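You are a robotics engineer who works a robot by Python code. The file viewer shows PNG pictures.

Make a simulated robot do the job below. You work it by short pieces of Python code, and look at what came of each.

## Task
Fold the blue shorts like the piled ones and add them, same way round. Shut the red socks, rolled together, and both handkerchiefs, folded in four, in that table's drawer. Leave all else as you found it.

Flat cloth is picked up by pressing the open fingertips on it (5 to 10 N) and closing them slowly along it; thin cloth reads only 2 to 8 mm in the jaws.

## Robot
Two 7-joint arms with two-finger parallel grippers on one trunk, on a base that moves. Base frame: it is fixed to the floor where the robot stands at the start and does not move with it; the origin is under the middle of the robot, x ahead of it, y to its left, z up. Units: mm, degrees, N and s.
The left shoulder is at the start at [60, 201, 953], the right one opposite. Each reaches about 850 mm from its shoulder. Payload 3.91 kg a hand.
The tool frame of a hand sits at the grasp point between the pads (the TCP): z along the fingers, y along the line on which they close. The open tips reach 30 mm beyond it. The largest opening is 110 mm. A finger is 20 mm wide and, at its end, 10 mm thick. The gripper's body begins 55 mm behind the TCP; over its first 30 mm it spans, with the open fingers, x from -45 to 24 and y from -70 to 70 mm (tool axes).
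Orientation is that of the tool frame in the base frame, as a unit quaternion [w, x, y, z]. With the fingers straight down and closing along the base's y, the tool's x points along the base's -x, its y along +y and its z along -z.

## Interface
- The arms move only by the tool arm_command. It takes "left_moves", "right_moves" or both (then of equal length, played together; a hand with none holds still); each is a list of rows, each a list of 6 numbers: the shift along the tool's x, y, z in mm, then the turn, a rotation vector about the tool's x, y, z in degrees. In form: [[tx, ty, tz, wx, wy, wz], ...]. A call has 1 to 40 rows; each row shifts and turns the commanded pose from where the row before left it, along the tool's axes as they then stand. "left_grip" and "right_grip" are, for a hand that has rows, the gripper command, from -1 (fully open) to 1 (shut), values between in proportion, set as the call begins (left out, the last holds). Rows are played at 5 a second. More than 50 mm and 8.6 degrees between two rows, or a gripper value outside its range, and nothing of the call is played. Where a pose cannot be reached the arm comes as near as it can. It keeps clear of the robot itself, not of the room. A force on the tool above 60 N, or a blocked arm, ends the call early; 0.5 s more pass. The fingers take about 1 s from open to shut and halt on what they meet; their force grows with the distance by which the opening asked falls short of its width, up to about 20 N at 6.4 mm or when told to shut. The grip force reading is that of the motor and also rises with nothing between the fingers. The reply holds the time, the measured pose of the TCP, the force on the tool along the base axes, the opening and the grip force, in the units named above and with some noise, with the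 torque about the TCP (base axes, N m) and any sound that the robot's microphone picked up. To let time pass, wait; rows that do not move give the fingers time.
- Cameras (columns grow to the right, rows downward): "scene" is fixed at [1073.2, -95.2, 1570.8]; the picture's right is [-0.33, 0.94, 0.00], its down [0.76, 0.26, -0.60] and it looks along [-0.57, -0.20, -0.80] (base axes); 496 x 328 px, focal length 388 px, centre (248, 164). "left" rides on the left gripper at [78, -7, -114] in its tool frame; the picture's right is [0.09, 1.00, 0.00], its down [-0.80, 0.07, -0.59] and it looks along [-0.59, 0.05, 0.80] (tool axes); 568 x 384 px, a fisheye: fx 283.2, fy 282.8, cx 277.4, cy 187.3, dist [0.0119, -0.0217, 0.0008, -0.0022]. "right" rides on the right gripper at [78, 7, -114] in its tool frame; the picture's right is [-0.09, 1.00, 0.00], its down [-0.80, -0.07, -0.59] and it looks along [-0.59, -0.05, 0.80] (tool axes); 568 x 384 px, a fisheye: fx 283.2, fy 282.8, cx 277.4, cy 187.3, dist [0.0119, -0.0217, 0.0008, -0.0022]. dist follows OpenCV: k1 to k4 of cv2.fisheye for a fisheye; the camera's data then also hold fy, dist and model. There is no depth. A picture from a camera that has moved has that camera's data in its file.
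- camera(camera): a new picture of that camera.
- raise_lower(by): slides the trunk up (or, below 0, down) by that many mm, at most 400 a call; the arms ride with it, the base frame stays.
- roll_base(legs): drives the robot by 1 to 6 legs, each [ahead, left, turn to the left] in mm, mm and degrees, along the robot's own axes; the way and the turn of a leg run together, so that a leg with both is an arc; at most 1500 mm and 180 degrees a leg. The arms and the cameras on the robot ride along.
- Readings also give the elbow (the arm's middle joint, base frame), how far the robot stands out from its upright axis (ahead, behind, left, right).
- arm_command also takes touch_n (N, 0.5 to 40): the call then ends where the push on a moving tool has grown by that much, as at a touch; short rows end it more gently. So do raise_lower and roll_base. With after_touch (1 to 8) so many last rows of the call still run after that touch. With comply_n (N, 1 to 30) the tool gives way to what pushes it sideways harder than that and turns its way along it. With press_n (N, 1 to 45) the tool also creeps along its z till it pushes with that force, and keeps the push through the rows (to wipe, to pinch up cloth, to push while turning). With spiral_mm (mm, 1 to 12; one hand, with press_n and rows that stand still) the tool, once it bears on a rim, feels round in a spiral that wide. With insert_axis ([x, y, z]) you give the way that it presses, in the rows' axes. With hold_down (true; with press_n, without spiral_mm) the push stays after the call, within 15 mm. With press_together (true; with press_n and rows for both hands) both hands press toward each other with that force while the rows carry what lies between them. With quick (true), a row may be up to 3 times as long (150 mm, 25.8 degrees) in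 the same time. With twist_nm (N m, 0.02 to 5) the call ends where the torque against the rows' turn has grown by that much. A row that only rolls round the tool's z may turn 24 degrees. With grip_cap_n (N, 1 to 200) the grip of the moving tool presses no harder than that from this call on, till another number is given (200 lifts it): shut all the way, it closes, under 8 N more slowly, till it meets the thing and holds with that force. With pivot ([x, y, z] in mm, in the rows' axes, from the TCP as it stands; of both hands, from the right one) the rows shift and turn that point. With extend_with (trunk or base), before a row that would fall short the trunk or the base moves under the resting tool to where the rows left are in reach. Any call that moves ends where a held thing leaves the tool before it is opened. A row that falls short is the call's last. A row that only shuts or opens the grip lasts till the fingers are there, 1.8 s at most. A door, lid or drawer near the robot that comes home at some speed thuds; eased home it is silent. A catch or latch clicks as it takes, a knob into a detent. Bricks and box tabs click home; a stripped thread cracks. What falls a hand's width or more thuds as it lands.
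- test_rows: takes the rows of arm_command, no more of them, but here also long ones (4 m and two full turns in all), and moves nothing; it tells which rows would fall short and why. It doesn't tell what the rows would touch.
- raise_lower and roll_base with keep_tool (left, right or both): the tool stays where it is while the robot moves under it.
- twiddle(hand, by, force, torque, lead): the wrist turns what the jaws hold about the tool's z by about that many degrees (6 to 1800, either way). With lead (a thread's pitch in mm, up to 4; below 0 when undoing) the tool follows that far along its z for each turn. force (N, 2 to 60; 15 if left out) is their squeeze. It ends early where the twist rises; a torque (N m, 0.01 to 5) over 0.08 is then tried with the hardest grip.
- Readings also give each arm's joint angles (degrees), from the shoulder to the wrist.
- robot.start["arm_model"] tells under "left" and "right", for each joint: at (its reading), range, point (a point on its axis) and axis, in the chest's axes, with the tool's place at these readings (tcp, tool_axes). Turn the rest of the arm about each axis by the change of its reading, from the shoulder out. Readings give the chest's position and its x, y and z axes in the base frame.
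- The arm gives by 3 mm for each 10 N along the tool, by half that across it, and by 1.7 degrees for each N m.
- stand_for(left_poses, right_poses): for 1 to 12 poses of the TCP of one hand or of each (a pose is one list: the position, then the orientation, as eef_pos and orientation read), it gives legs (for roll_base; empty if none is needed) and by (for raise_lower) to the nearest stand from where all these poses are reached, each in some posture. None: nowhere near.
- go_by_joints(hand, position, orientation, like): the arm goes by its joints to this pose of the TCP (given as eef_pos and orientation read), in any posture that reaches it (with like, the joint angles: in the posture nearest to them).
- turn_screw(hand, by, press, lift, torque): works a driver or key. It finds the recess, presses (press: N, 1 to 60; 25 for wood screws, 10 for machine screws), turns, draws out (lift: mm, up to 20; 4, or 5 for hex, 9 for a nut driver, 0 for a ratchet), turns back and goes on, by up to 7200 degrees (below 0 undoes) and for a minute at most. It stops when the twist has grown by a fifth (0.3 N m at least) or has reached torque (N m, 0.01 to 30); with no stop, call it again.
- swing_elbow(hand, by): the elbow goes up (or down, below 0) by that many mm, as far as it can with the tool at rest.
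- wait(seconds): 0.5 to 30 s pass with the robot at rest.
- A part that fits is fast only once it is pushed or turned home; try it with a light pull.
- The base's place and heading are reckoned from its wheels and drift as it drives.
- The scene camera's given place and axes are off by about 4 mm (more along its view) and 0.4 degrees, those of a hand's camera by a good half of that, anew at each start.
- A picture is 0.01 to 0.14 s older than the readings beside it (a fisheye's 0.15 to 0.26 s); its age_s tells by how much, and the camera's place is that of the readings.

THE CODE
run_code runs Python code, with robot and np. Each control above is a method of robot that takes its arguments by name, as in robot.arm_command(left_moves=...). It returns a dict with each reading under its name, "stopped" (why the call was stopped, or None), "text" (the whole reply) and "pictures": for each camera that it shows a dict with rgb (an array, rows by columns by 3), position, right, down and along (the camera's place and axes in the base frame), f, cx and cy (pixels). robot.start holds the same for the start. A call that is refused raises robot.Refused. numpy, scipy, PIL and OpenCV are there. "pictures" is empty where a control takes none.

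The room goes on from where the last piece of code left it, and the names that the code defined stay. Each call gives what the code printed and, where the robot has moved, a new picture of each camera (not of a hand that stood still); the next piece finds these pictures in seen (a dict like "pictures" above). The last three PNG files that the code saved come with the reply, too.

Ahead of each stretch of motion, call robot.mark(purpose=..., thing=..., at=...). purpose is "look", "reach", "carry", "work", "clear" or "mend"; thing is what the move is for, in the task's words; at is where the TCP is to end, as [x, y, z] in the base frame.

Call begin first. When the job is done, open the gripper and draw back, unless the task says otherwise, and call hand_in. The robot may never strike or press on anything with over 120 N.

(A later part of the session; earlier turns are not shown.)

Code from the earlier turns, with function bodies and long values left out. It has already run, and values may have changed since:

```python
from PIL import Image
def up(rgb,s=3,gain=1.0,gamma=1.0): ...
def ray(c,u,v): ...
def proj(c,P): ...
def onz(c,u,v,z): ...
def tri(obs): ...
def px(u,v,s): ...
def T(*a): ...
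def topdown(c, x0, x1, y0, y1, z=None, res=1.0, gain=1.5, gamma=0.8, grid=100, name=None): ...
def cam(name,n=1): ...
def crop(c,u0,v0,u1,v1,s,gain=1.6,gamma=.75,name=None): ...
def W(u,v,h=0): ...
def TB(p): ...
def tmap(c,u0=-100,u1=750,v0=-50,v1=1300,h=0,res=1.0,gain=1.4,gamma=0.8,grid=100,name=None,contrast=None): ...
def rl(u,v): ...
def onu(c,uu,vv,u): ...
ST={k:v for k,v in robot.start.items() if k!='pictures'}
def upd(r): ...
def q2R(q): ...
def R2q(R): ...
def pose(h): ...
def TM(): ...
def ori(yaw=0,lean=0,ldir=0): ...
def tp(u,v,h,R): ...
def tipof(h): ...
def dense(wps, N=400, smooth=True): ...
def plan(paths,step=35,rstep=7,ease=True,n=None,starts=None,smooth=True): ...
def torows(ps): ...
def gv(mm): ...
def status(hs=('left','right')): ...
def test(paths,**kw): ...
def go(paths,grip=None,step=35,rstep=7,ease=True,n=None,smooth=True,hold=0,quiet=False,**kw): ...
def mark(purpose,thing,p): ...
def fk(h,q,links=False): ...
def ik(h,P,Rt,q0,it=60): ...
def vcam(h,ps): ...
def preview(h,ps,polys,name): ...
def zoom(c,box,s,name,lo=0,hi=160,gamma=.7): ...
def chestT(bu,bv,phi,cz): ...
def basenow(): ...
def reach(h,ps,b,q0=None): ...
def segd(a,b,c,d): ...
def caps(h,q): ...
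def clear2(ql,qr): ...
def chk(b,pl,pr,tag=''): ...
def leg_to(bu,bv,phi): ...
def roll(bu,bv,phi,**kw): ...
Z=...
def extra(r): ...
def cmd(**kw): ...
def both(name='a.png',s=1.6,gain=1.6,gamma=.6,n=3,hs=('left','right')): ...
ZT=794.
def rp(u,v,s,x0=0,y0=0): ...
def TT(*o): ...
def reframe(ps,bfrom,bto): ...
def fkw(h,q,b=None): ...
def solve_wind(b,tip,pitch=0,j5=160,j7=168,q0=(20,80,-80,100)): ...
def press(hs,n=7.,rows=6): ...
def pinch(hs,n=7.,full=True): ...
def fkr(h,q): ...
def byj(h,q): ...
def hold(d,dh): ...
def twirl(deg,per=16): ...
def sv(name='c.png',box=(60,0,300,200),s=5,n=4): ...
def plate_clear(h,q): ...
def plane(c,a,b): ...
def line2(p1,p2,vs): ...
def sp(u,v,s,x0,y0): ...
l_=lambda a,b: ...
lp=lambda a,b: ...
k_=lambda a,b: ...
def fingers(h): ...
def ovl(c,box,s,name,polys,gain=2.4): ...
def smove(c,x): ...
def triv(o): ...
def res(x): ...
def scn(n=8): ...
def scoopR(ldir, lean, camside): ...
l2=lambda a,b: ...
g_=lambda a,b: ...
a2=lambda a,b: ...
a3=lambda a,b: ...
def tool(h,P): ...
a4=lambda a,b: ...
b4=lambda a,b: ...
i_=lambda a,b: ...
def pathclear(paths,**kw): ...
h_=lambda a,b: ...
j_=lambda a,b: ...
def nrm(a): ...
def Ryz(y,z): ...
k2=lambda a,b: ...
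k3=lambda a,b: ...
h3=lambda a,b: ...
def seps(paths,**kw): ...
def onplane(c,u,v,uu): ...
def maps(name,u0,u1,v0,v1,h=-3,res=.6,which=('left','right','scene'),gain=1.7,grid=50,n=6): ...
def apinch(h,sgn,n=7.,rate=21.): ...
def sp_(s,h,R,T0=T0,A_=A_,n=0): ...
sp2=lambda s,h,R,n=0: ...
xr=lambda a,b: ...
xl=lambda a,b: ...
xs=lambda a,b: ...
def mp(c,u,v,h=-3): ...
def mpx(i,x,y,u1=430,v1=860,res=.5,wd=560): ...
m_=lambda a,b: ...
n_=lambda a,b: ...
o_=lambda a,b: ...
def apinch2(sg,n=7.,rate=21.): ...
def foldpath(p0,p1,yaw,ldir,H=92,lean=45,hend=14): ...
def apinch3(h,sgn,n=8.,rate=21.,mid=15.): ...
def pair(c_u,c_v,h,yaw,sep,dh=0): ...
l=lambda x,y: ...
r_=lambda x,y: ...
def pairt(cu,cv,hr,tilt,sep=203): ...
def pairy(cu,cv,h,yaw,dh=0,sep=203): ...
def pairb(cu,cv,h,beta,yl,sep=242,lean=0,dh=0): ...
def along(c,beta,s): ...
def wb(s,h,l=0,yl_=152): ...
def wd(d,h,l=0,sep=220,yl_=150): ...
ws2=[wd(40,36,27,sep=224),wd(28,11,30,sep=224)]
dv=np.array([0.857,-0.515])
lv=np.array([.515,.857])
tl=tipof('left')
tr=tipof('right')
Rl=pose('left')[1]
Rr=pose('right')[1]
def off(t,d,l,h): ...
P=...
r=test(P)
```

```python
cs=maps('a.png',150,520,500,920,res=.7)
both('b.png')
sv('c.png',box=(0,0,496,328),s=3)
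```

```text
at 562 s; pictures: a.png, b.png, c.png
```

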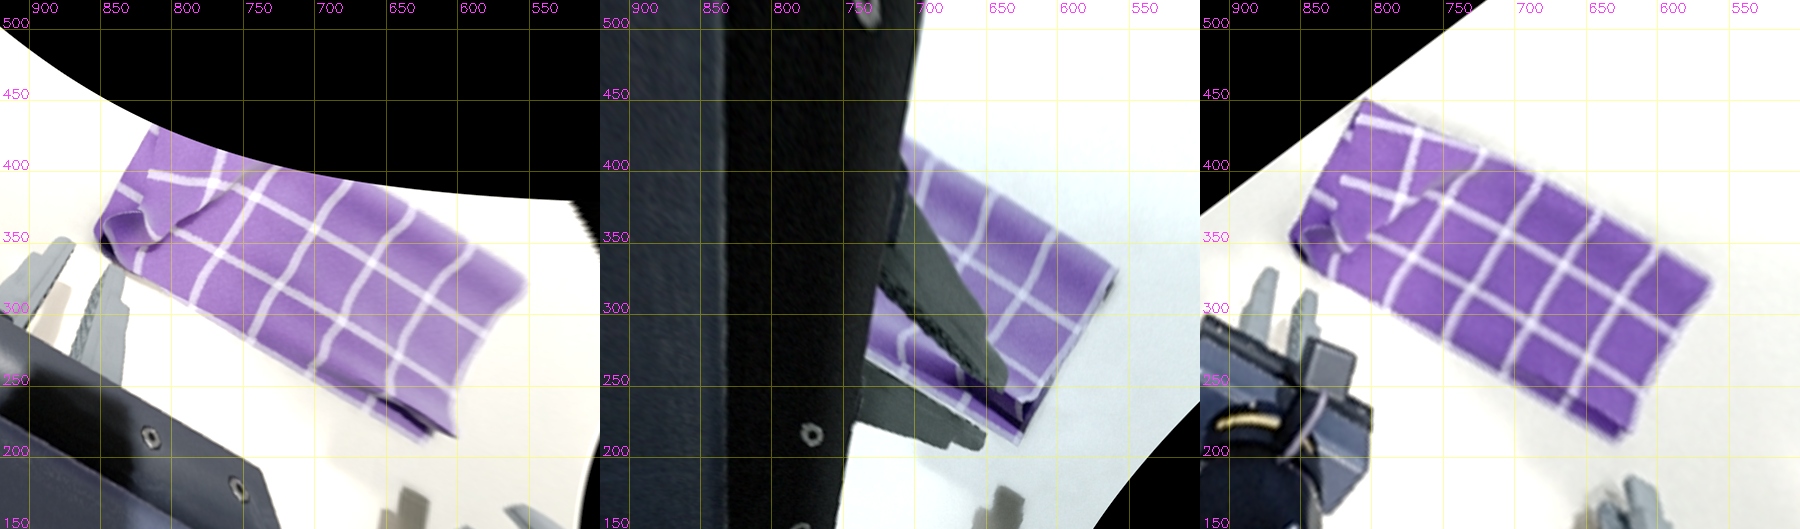

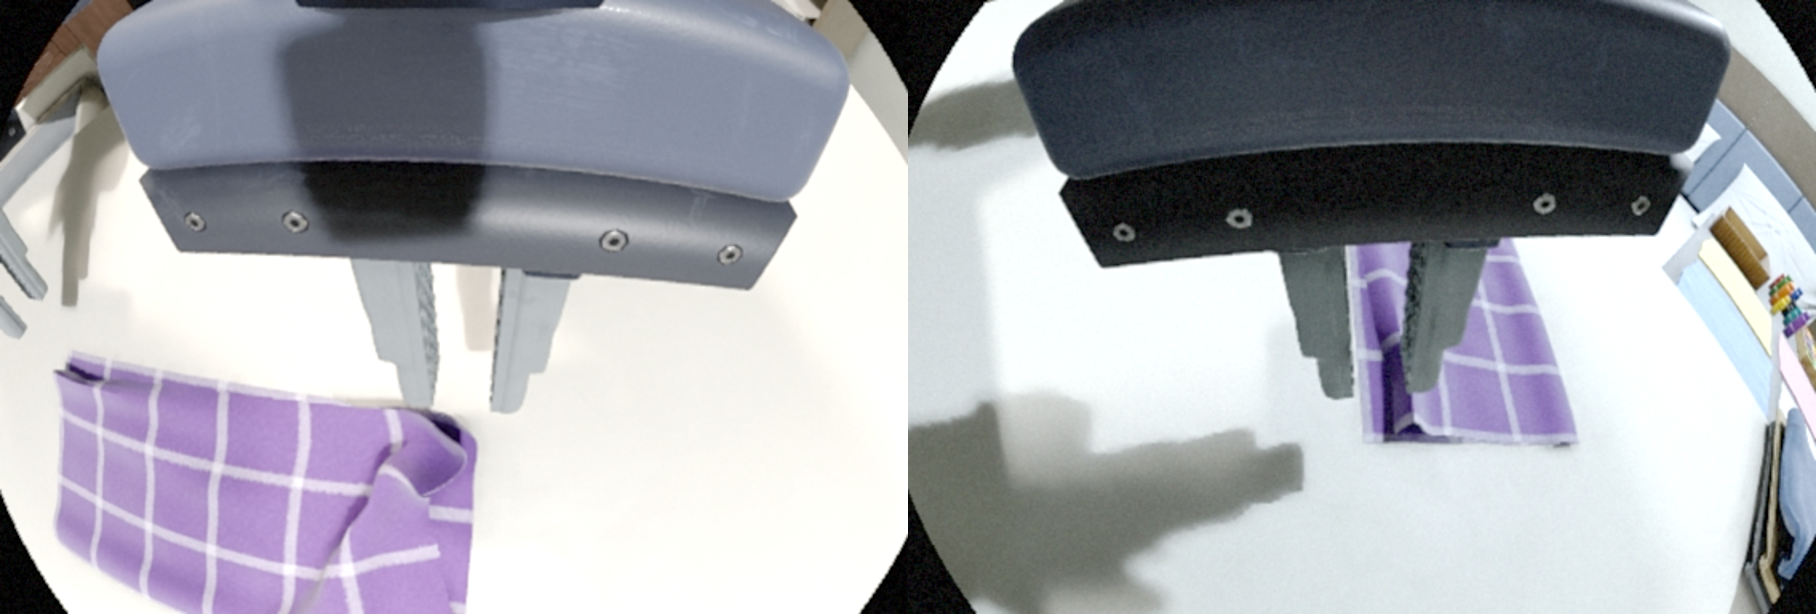

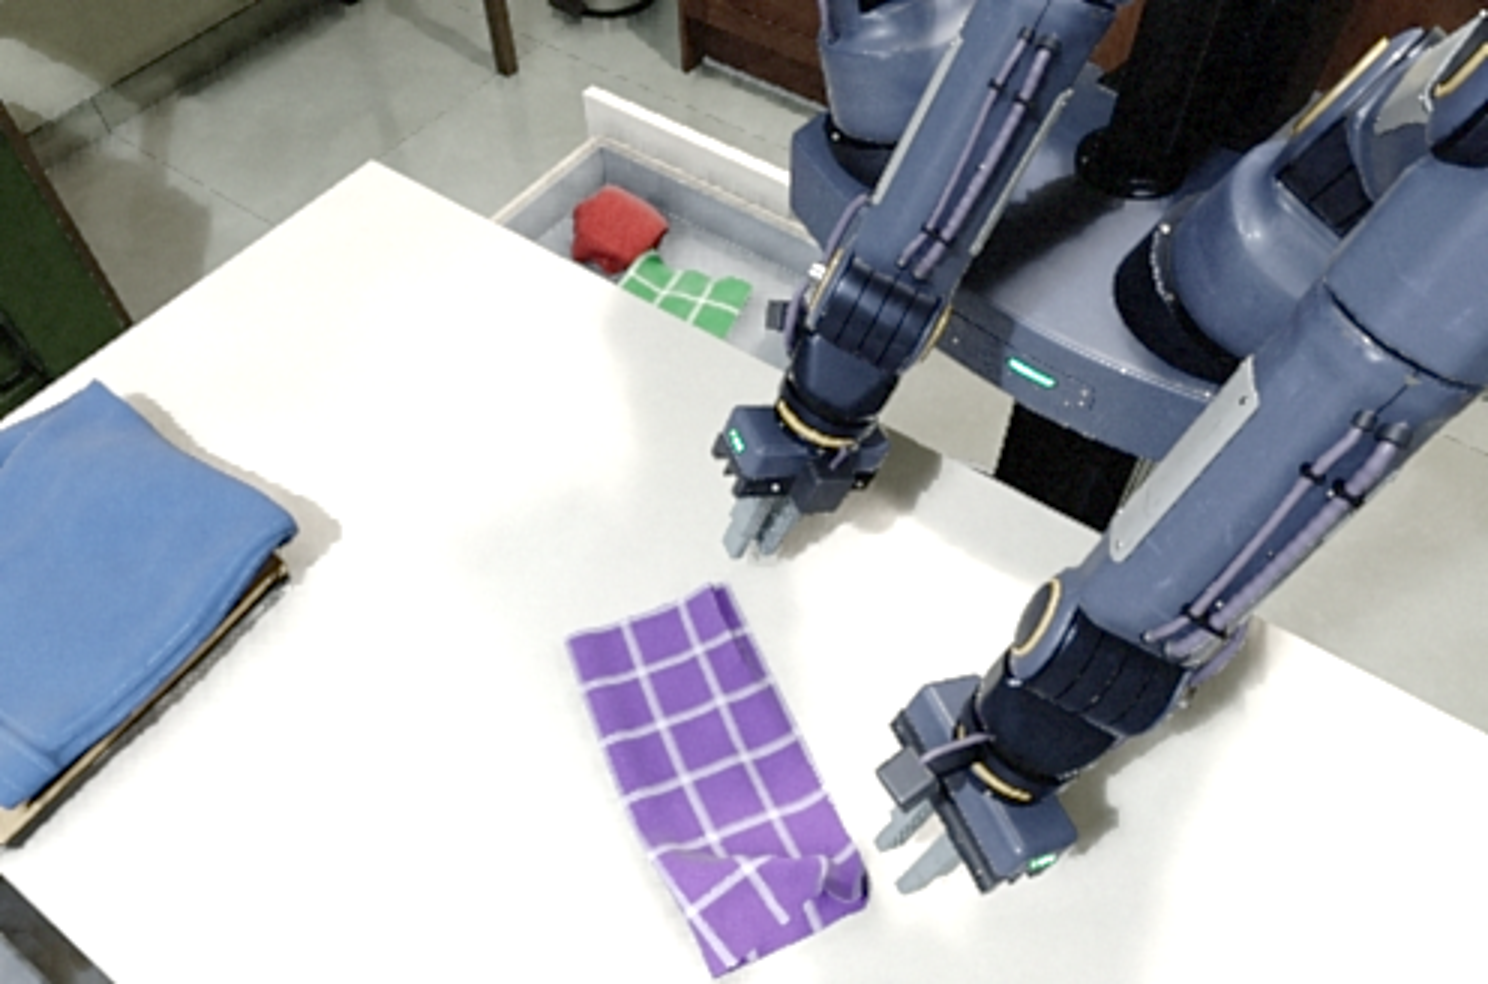

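```python
cl=cam('left',12)
im=cl['rgb'][::-1,::-1]
Image.fromarray(np.array(up(im[235:384,180:330],7,1.25,.9))).save('a.png')
cs_=cam('scene',12)
crop(cs_,205,255,310,328,11,gain=1.6,gamma=.9,name='b.png')
```

```text
at 562 s; pictures: a.png, b.png
```

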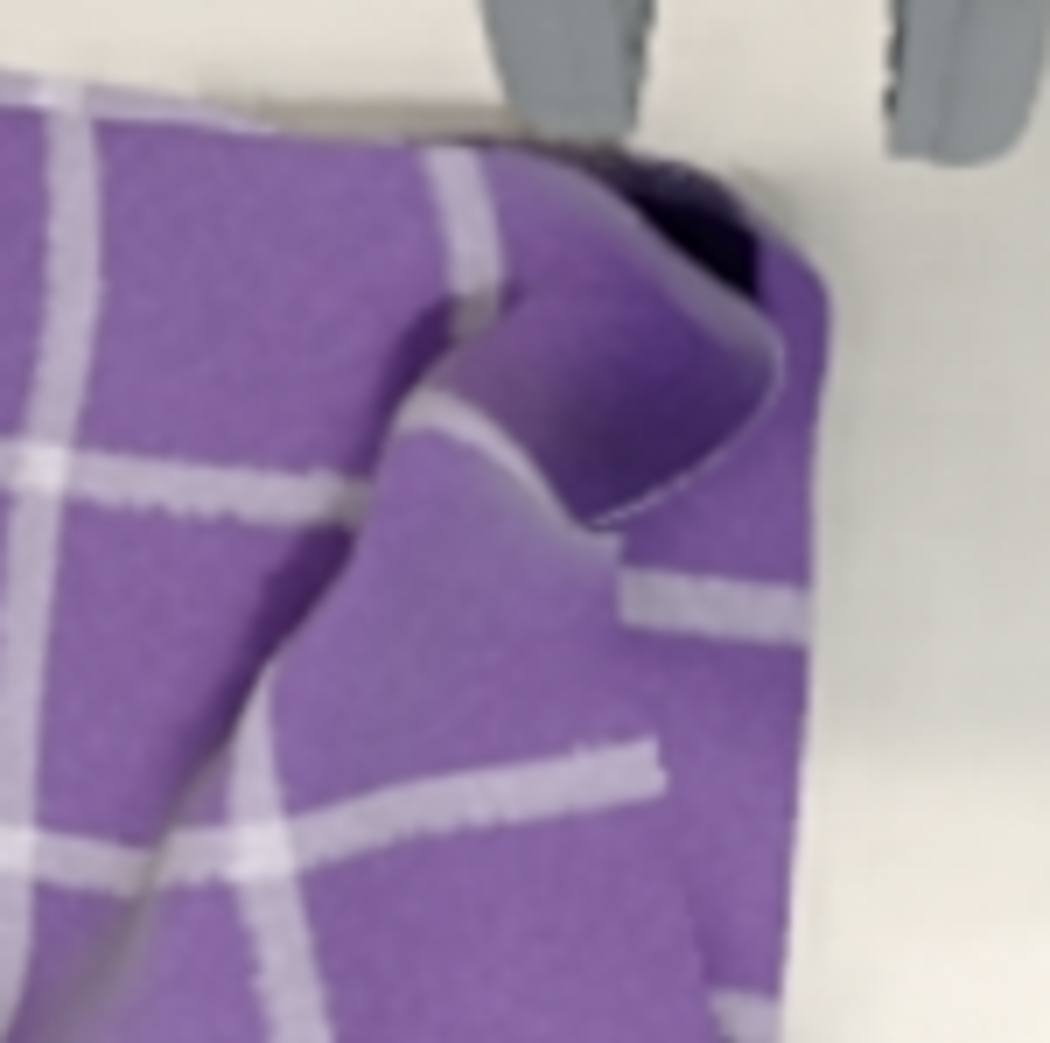

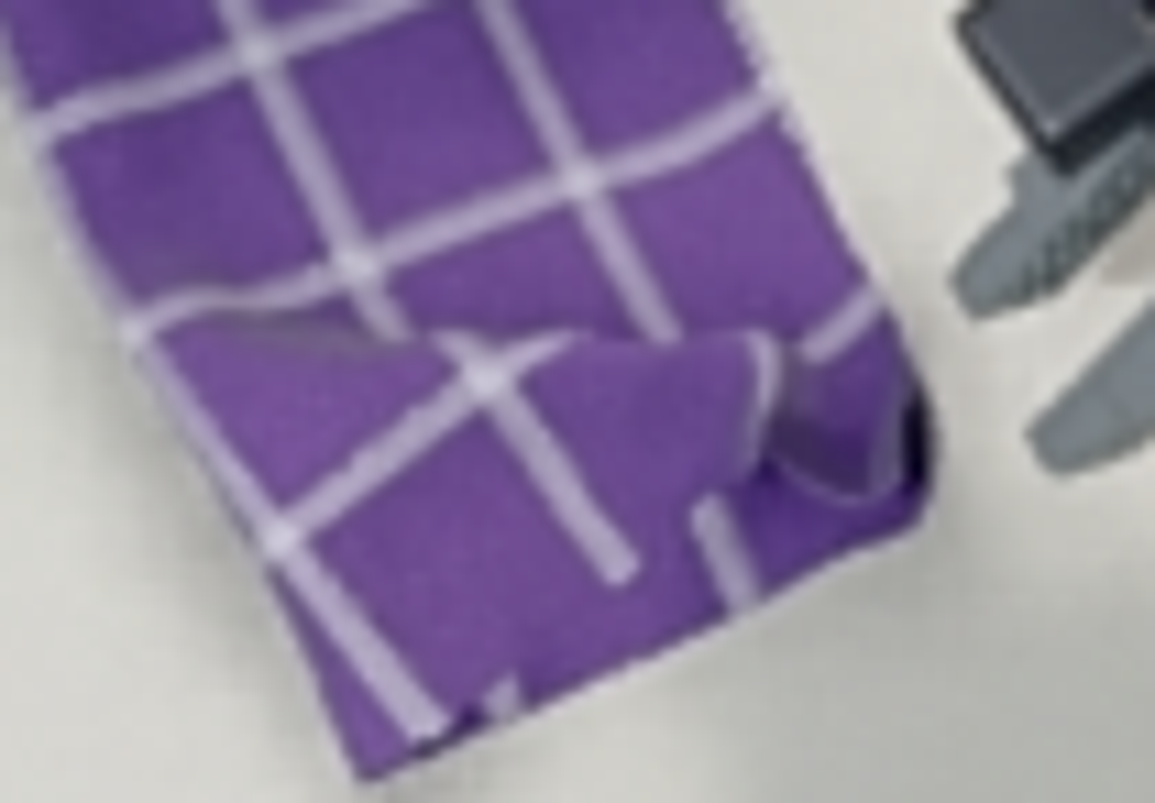

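```python
cs=maps('a.png',190,350,530,690,res=.28,h=-1,grid=20,gain=1.3)
print('ZT',ZT,'chest',ST.get('chest_position',None), [k for k in ST.keys()])
E=np.array([268,594.]);lv=np.array([np.cos(np.radians(59)),np.sin(np.radians(59))]);
c=E+14.5*lv
Rp=ori(149,2.5,59)
test({'right':[tp(235,620,55,ori(105,12,-20)),tp(*c,32,Rp),tp(*c,0,Rp),tp(*(c+25*lv),60,Rp),tp(*(c+60*lv),170,Rp),tp(*(c+70*lv),290,Rp)]})
```

```text
ZT 794.0 chest None ['stopped', 'text', 'time_s', 'left_eef_pos', 'left_orientation', 'left_contact_force', 'left_ft_torque', 'left_finger_gap', 'left_grasp_force', 'left_joint angles', 'left_elbow', 'right_eef_pos', 'right_orientation', 'right_contact_force', 'right_ft_torque', 'right_finger_gap', 'right_grasp_force', 'right_joint angles', 'right_elbow', 'trunk travel left (down, up)', 'robot x, y, heading', 'stands out', 'chest position', 'chest axes', 'arm_model', "right joints allow a turn about the tool's z of", "left joints allow a turn about the tool's z of", 'left_mean force', 'right_mean force', 'stopped in row 8 (left hand)']
every row is in reach
at 562 s; pictures: scene, a.png
```

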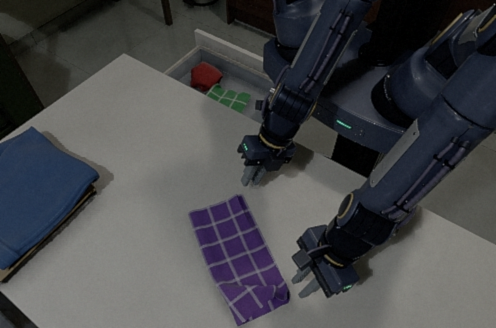

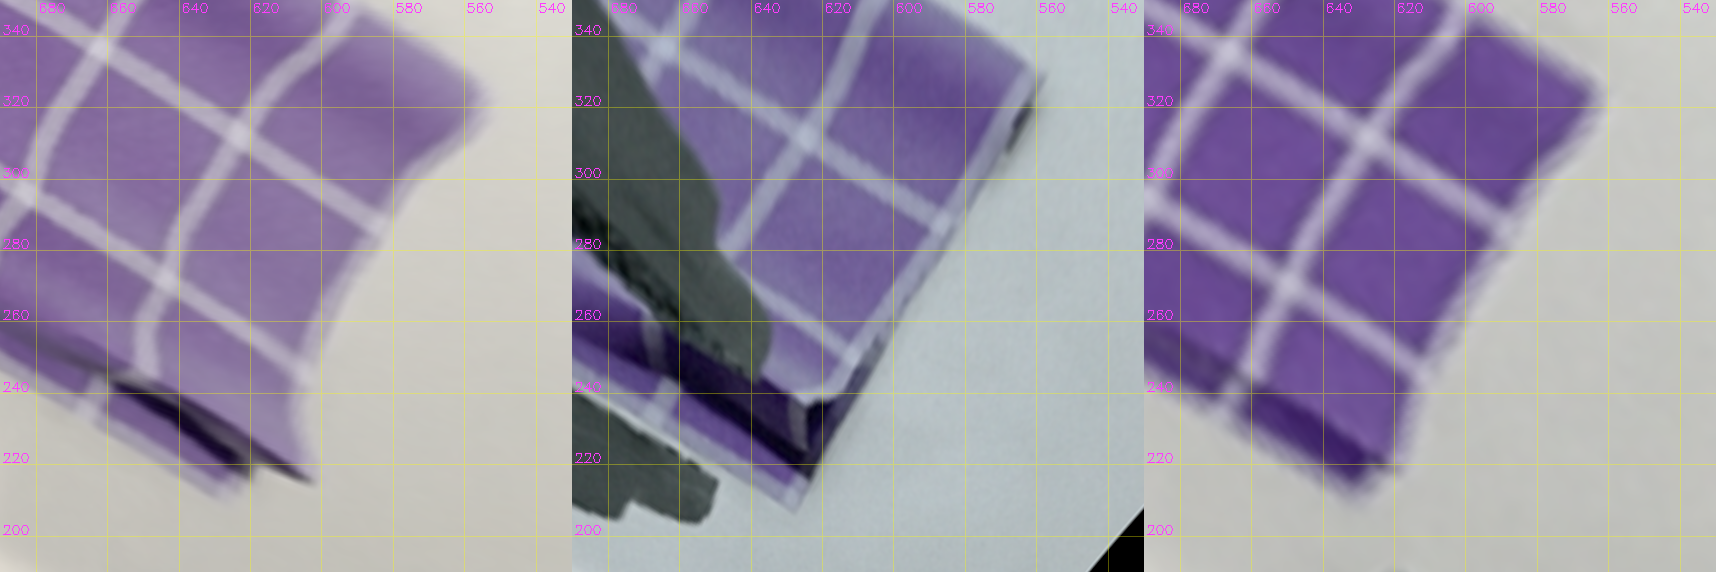

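```python
def vcam(h,P):
    c=dict(cl if h=='left' else cs['right']);p,R=P;s=1 if h=='left' else -1
    c['position']=p+R@np.array([78,-7*s,-114.]);c['right']=R@np.array([.09*s,1,0]);c['down']=R@np.array([-.8,.07*s,-.59]);c['along']=R@np.array([-.59,.05*s,.8])
    return c
def vis(h,P,pts):
    c=vcam(h,P);return [tuple((np.array([567,383])-proj(c,W(*q))).round().astype(int).tolist()) for q in pts]
pts=[(268,593,0),(300,650,290),(300,650,160),(360,615,40),(240,685,40)]
for P in [tp(250,900,150,ori(100,70,-80)),tp(240,890,150,ori(110,62,-85)),tp(240,880,150,ori(170,45,-95)),tp(260,880,150,ori(160,50,-95))]:
    print(vis('left',P,pts));r=test({'left':[tp(310,880,90,ori(145,25,-55)),P]})
print(ST['chest position'],ST['left_elbow'],TB(np.array(ST['left_elbow'])))
```

```text
[(271, 307), (277, 483), (287, 389), (327, 330), (257, 292)]
every row is in reach
[(289, 334), (242, 506), (284, 416), (342, 367), (277, 312)]
every row is in reach
[(227, 357), (23, 320), (134, 360), (212, 415), (241, 326)]
every row is in reach
[(249, 354), (45, 352), (160, 370), (246, 412), (257, 318)]
every row is in reach
[257.3, -63.4, 1133.7] [653.0, 78.0, 1346.0] [151.77499001 964.26985456 552.        ]
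at 562 s; pictures: scene
```

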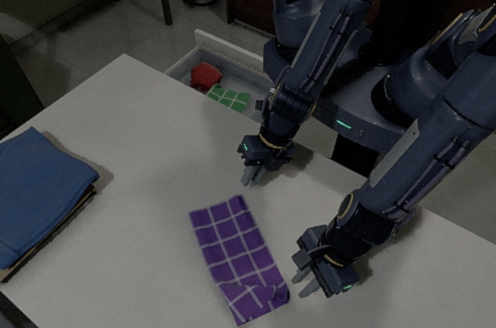

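```python
for P in [tp(240,880,150,ori(170,50,-80)),tp(250,880,150,ori(160,52,-80)),tp(260,880,150,ori(150,55,-80)),tp(260,890,150,ori(110,78,-80))]:
    print(vis('left',P,pts));r=test({'left':[tp(310,875,90,ori(152,28,-55)),P]})
```

```text
[(244, 325), (48, 337), (158, 348), (236, 384), (254, 298)]
every row is in reach
[(248, 324), (60, 370), (170, 361), (253, 384), (254, 295)]
every row is in reach
[(254, 321), (81, 400), (185, 370), (271, 378), (255, 290)]
every row is in reach
[(278, 274), (244, 452), (275, 360), (328, 306), (263, 259)]
every row is in reach
at 562 s; pictures: scene
```

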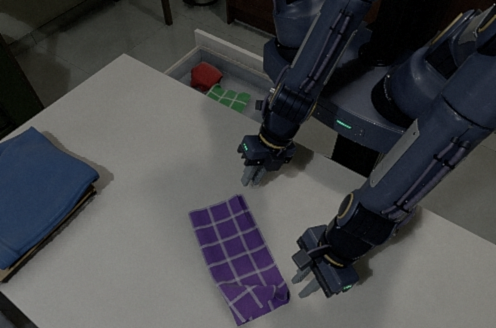

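```python
lv=np.array([np.cos(np.radians(60)),np.sin(np.radians(60))]);dv=np.array([lv[1],-lv[0]])
E=np.array([268,592.8]);c=E+14.5*lv
Rp=ori(150,2.5,60)
PL=tp(245,885,150,ori(168,52,-72))
print(vis('left',PL,pts))
paths={'right':[tp(238,624,52,ori(105,11,-20)),tp(*c,30,Rp)],'left':[tp(305,875,95,ori(156,32,-55)),PL]}
r=test(paths)
if 'every row' in r['text']:
    mark('reach','purple handkerchief',tp(*c,0,Rp)[0])
    go(paths,grip={'right':37},grip_cap_n=200)
    cs=maps('a.png',190,350,530,690,res=.28,h=-1,grid=20,gain=1.3)
    both('b.png')
```

```text
[(240, 304), (56, 345), (161, 339), (239, 364), (248, 279)]
every row is in reach
  right tip [275.6 605.9  30.2] F [0.2, -0.9, -0.6] gap 36.9 grip 0.2 q [ -20.   61.   -8.   94.  -20.   30. -124.]
  left tip [244.6 884.5 149.7] F [-0.1, -0.2, -1.5] gap 18.2 grip 0.0 q [ 68.  37.  40. 119.  24.  31. 117.]
  t 565.1 base [254.5, -64.0, -24.0] chest z 1134.6
at 565 s; pictures: scene, right, left, a.png, b.png
```

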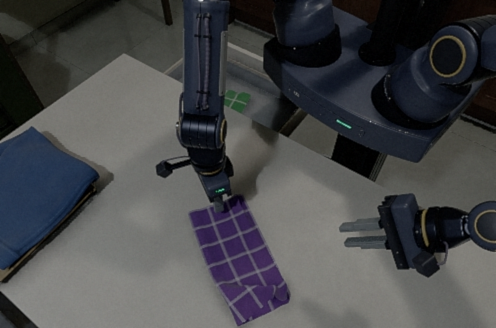

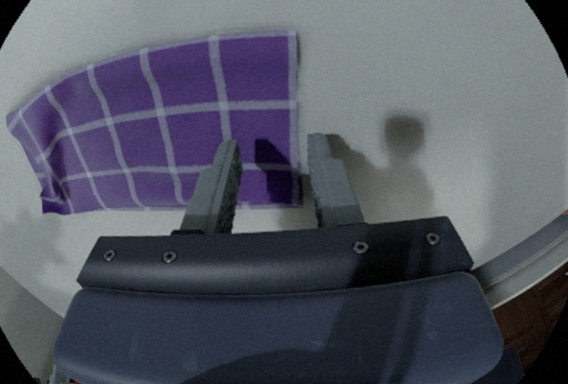

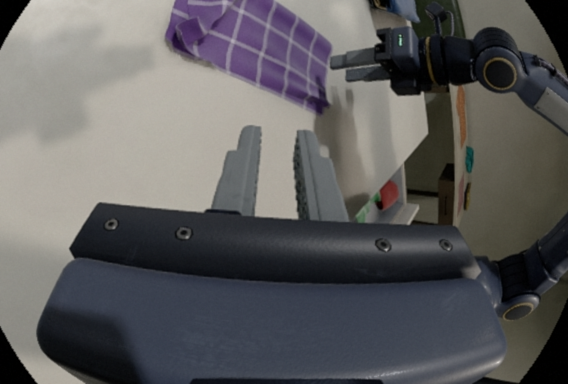

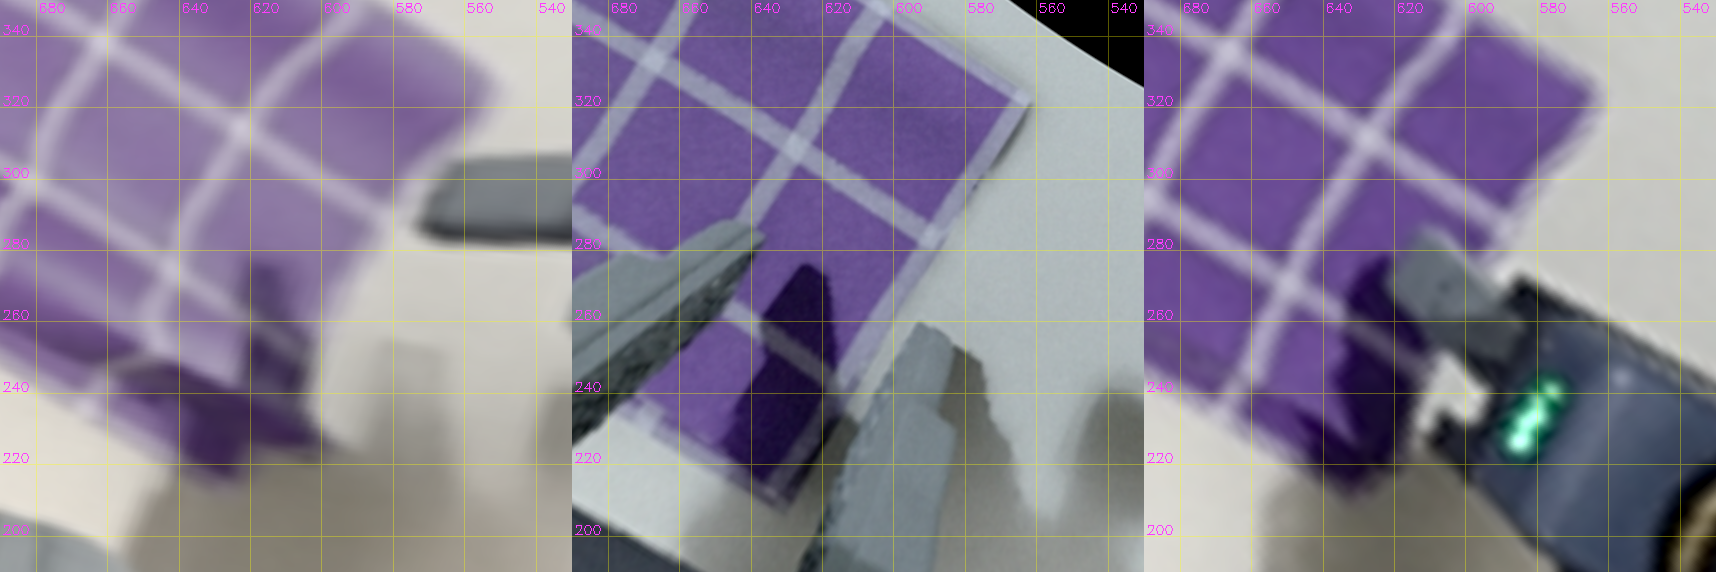

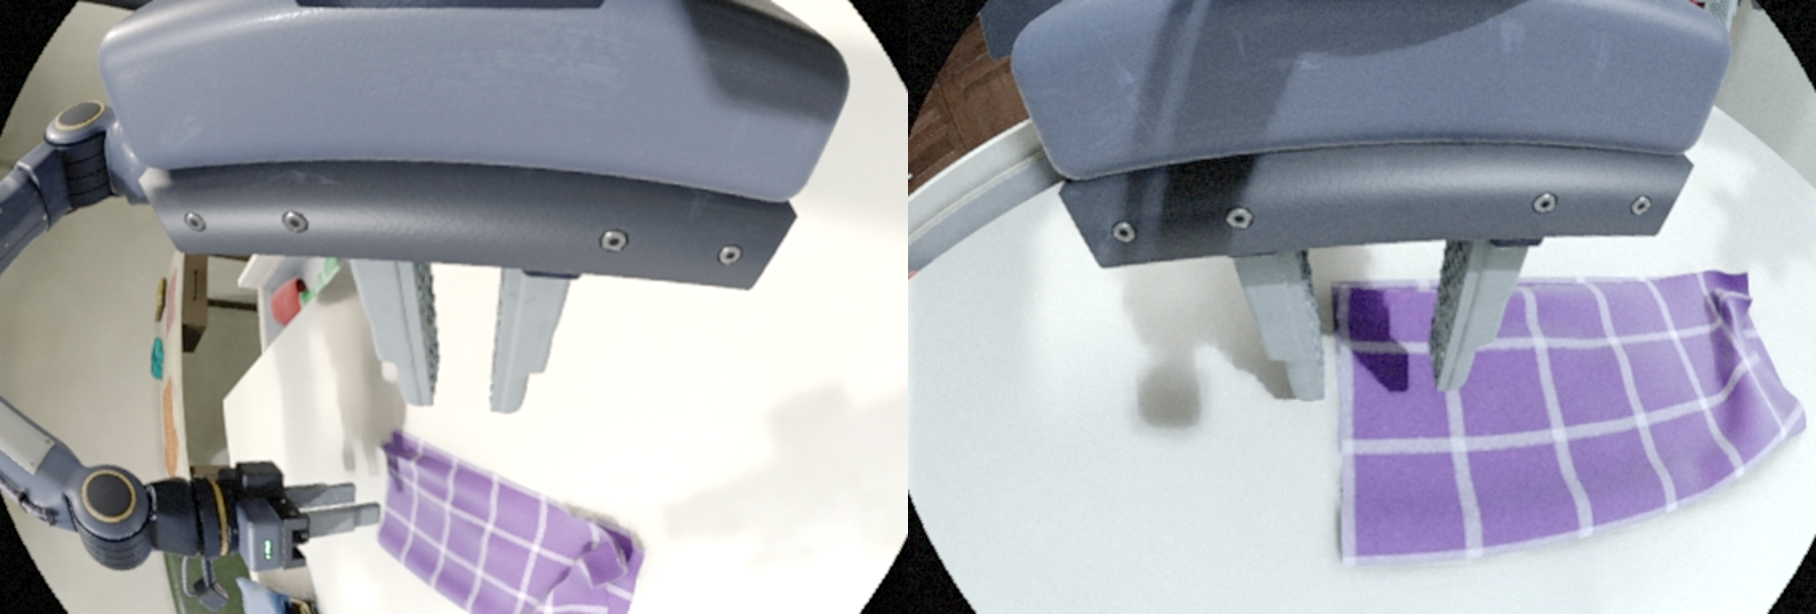

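```python
c=np.array([267,595.])+14*lv
go({'right':[tp(*c,0.5,Rp)]},step=12)
press(['right'],6,rows=5)
print(ST['right_ft_torque'])
cr=cam('right',4);Image.fromarray(np.array(up(cr['rgb'][::-1,::-1][190:350,180:400],5,1.4,.8))).save('a.png')
```

```text
right tip [2.740e+02 6.068e+02 1.000e-01] F [0.4, -1.0, -0.4] gap 36.9 grip 0.0 q [ -20.   66.   -9.   93.  -21.   27. -123.]
  t 566.1 base [254.5, -64.0, -24.0] chest z 1134.6
  right tip [274.1 607.3  -2.9] F [-0.8, -1.2, 7.6] gap 37.2 grip 0.1 q [ -20.   66.   -9.   93.  -21.   27. -122.]
  t 567.3 base [254.4, -64.0, -24.0] chest z 1134.7
[0.03, 0.26, 0.01]
at 567 s; pictures: scene, right, a.png
```

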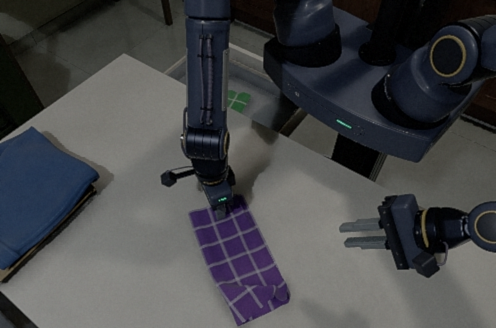

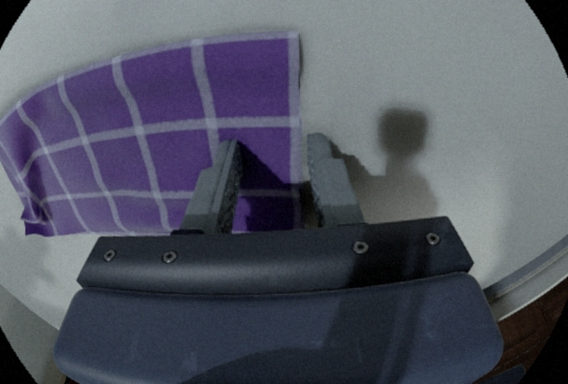

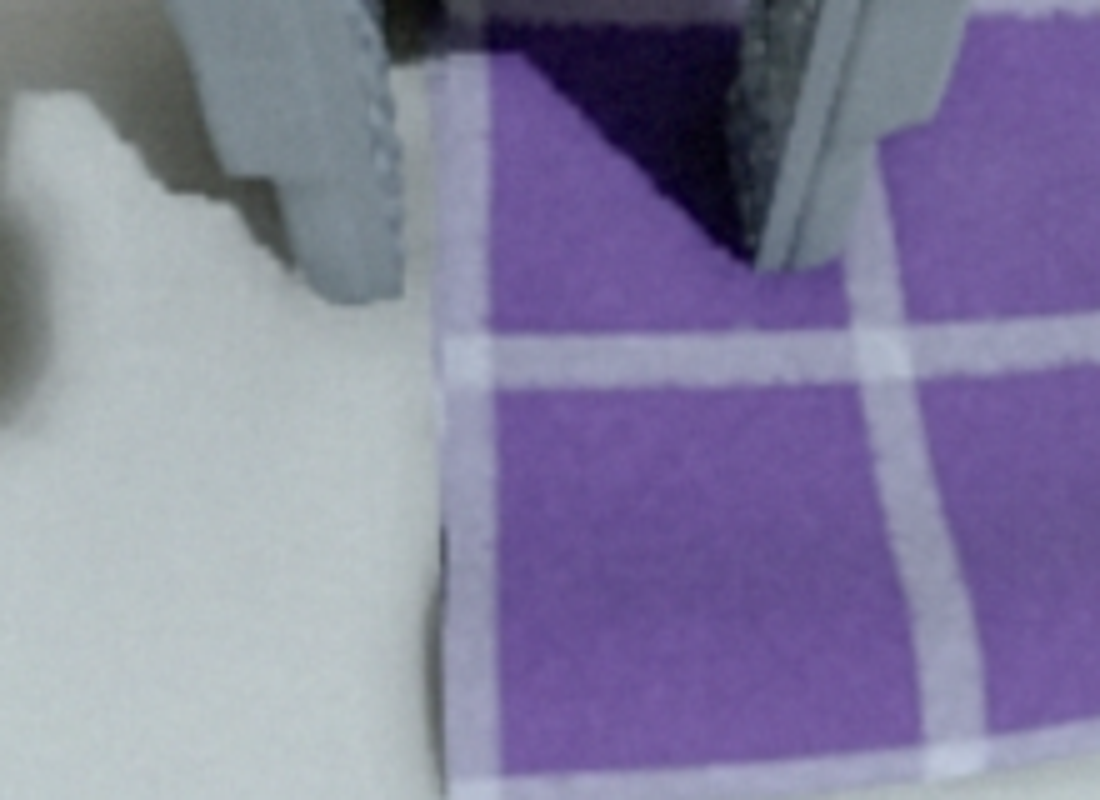

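```python
r=robot.camera(camera='right')
print(r['text'][:1500])
status()
Image.fromarray(np.array(up(r['pictures']['right']['rgb'][::-1,::-1][190:350,180:400],4,1.4,.8))).save('a.png')
```

```text
taken
  left tip [244.6 884.4 149.5] F [-0.1, -0.3, -1.5] gap 18.2 grip 0.1 q [ 68.  37.  40. 119.  24.  31. 117.]
  right tip [274.1 607.3  -2.9] F [-0.8, -1.2, 7.6] gap 37.2 grip 0.1 q [ -20.   66.   -9.   93.  -21.   27. -122.]
  t 567.3 base [254.4, -64.0, -24.0] chest z 1134.7
at 567 s; pictures: a.png
```

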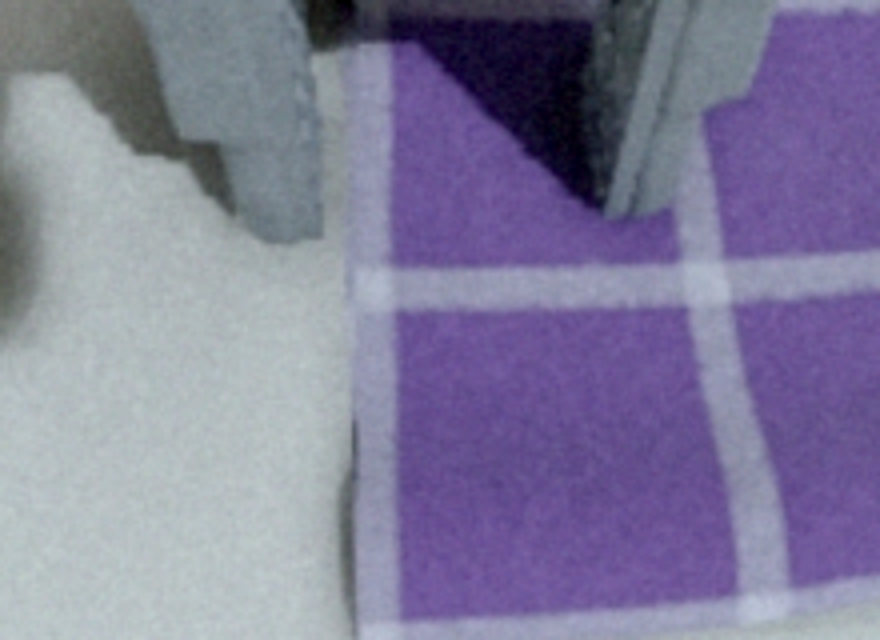

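```python
apinch2({'right':-1},n=8)
cr=cam('right',4);Image.fromarray(np.array(up(cr['rgb'][::-1,::-1][170:370,160:440],4,1.4,.8))).save('a.png')
cl2=cam('left',4);Image.fromarray(np.array(up(cl2['rgb'][::-1,::-1][250:384,190:420],5,1.4,.8))).save('b.png')
```

```text
right tip [282.7 621.6  -2.8] F [-0.5, -2.1, 7.2] gap 5.5 grip 10.1 q [ -21.   67.   -8.   91.  -21.   28. -121.]
  t 569.5 base [254.5, -64.0, -24.0] chest z 1134.6
at 570 s; pictures: scene, right, a.png, b.png
```

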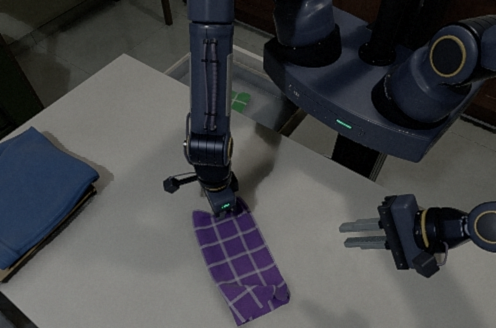

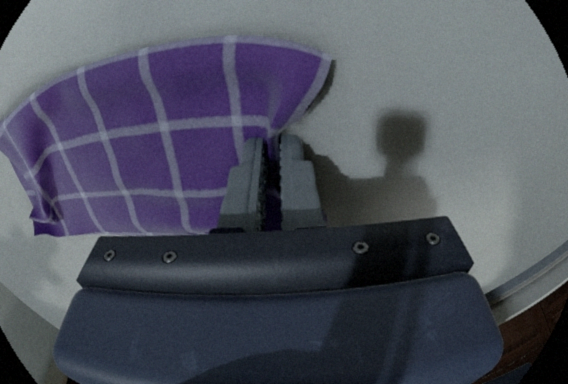

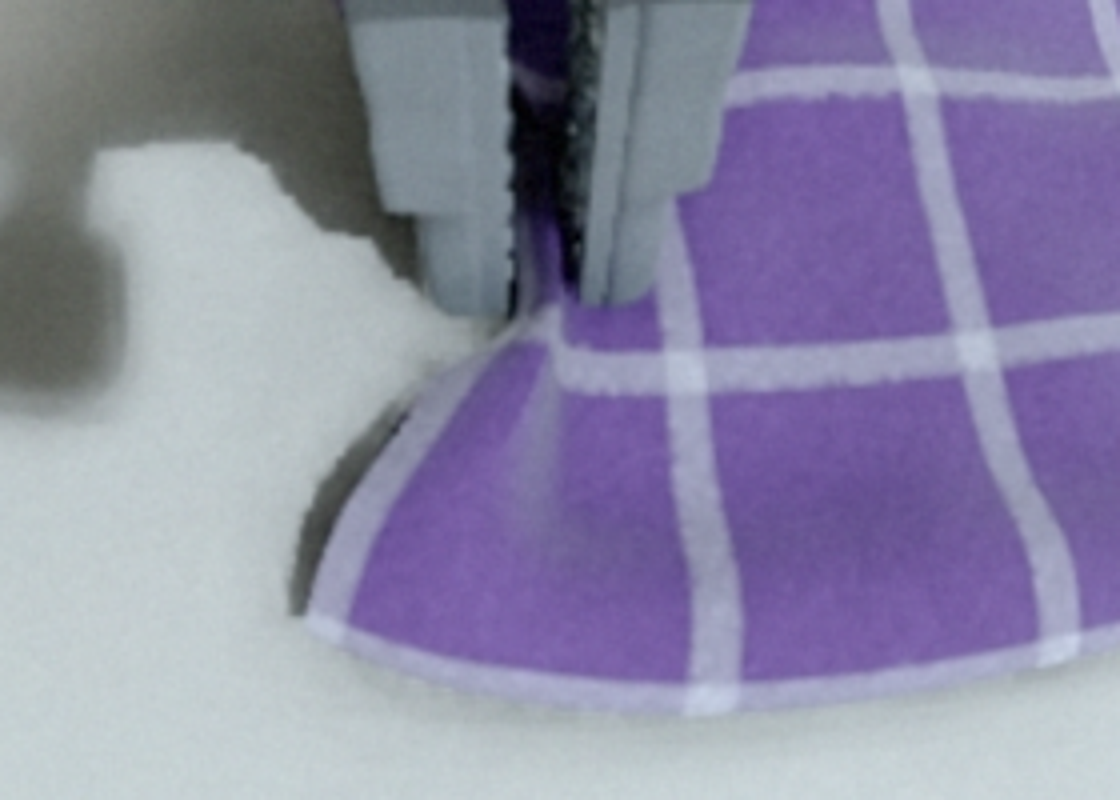

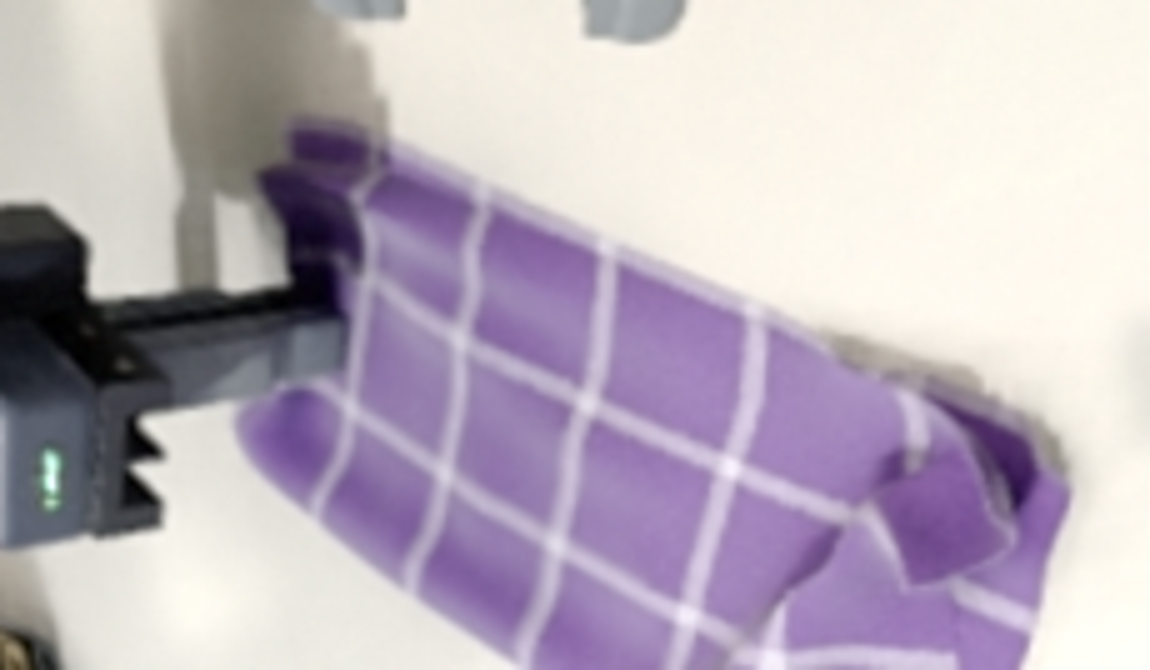

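```python
p0=tipof('right')[:2] if True else None
print(p0)
p0=np.array([282.7,621.6])
mark('carry','purple handkerchief',tp(*(p0+10*lv),80,ori(150,0,0))[0])
go({'right':[tp(*(p0+1*lv),20,Rp),tp(*(p0+10*lv),80,ori(150,0,0))]},grip={'right':0},grip_cap_n=200,step=18)
both('a.png')
```

```text
[282.72880464 621.61905464]
  right tip [287.7 630.7  77. ] F [0.3, -1.1, -0.5] gap 4.2 grip 20.2 q [ -25.   58.   -6.   90.  -20.   41. -120.]
  t 571.1 base [254.5, -64.0, -24.0] chest z 1134.6
  off by right [ 0.1  0.3 -3. ]
at 571 s; pictures: scene, right, a.png
```

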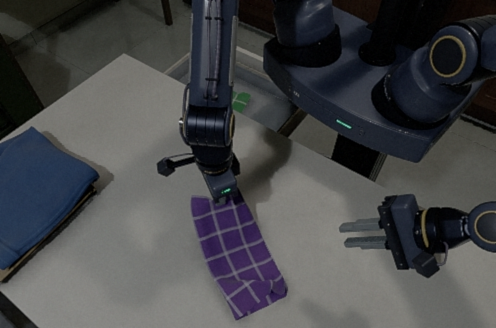

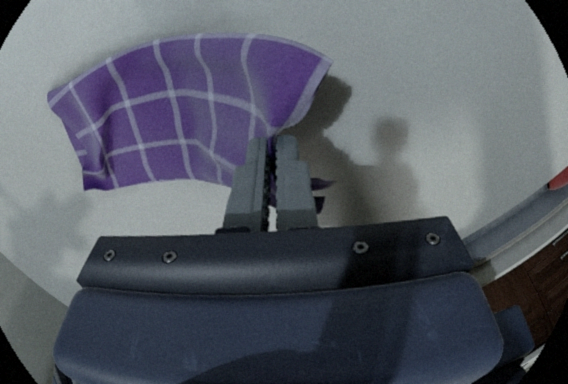

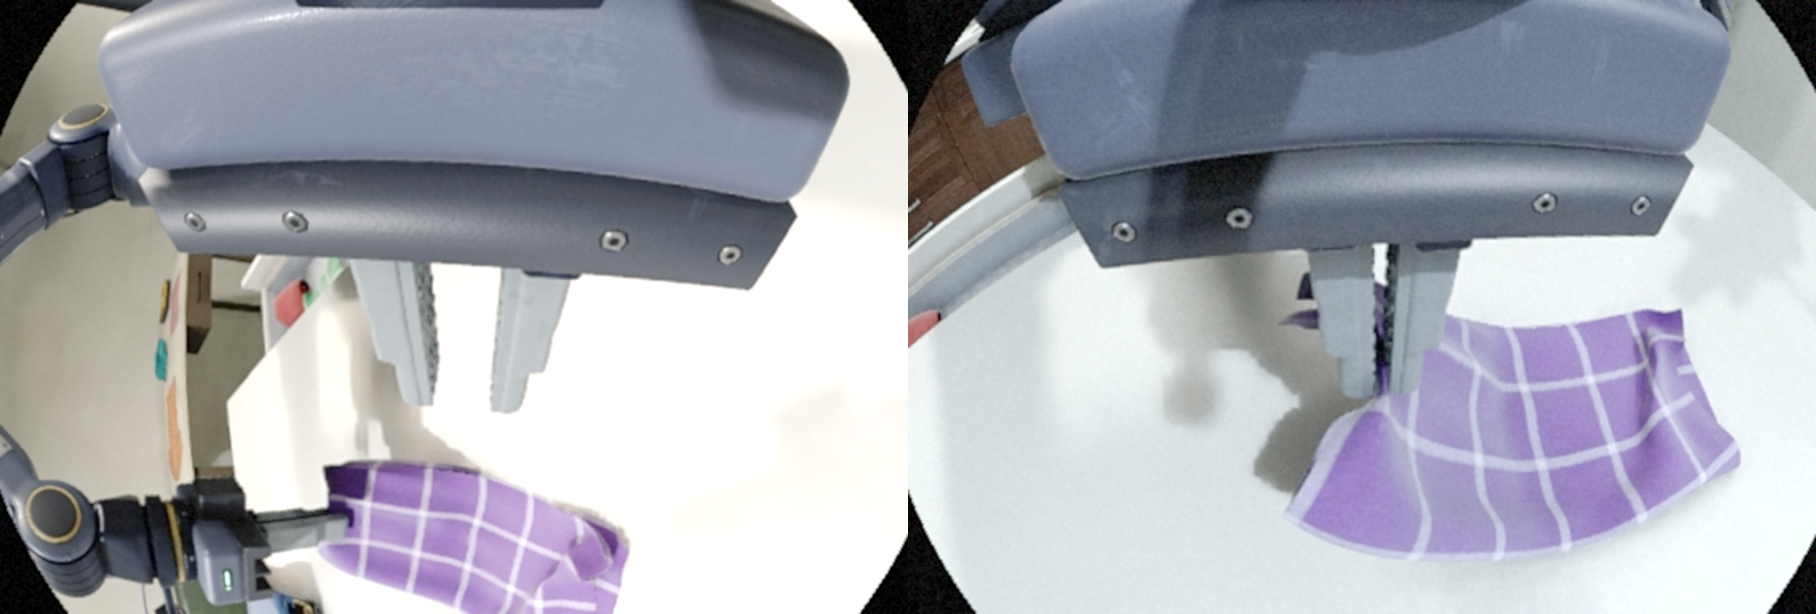

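```python
R0=ori(150,0,0)
paths={'right':[tp(293,650,180,R0),tp(285,660,290,R0)]}
r=test(paths)
mark('carry','purple handkerchief',paths['right'][-1][0])
go(paths,step=24,hold=2)
cl2=cam('left',6);Image.fromarray(np.array(up(np.rot90(cl2['rgb'][::-1,::-1][230:384,20:300],-1),3.5,1.5,.75))).save('a.png')
sv('b.png',box=(150,100,310,300),s=5)
both('c.png',hs=('right',))
```

```text
every row is in reach
  right tip [285.1 661.1 289.6] F [0.3, -1.0, -0.5] gap 4.2 grip 19.8 q [ -33.   40.   -2.   79.  -16.   72. -120.]
  t 574.2 base [254.5, -64.0, -24.0] chest z 1135.2
at 575 s; pictures: scene, right, a.png, b.png, c.png
```

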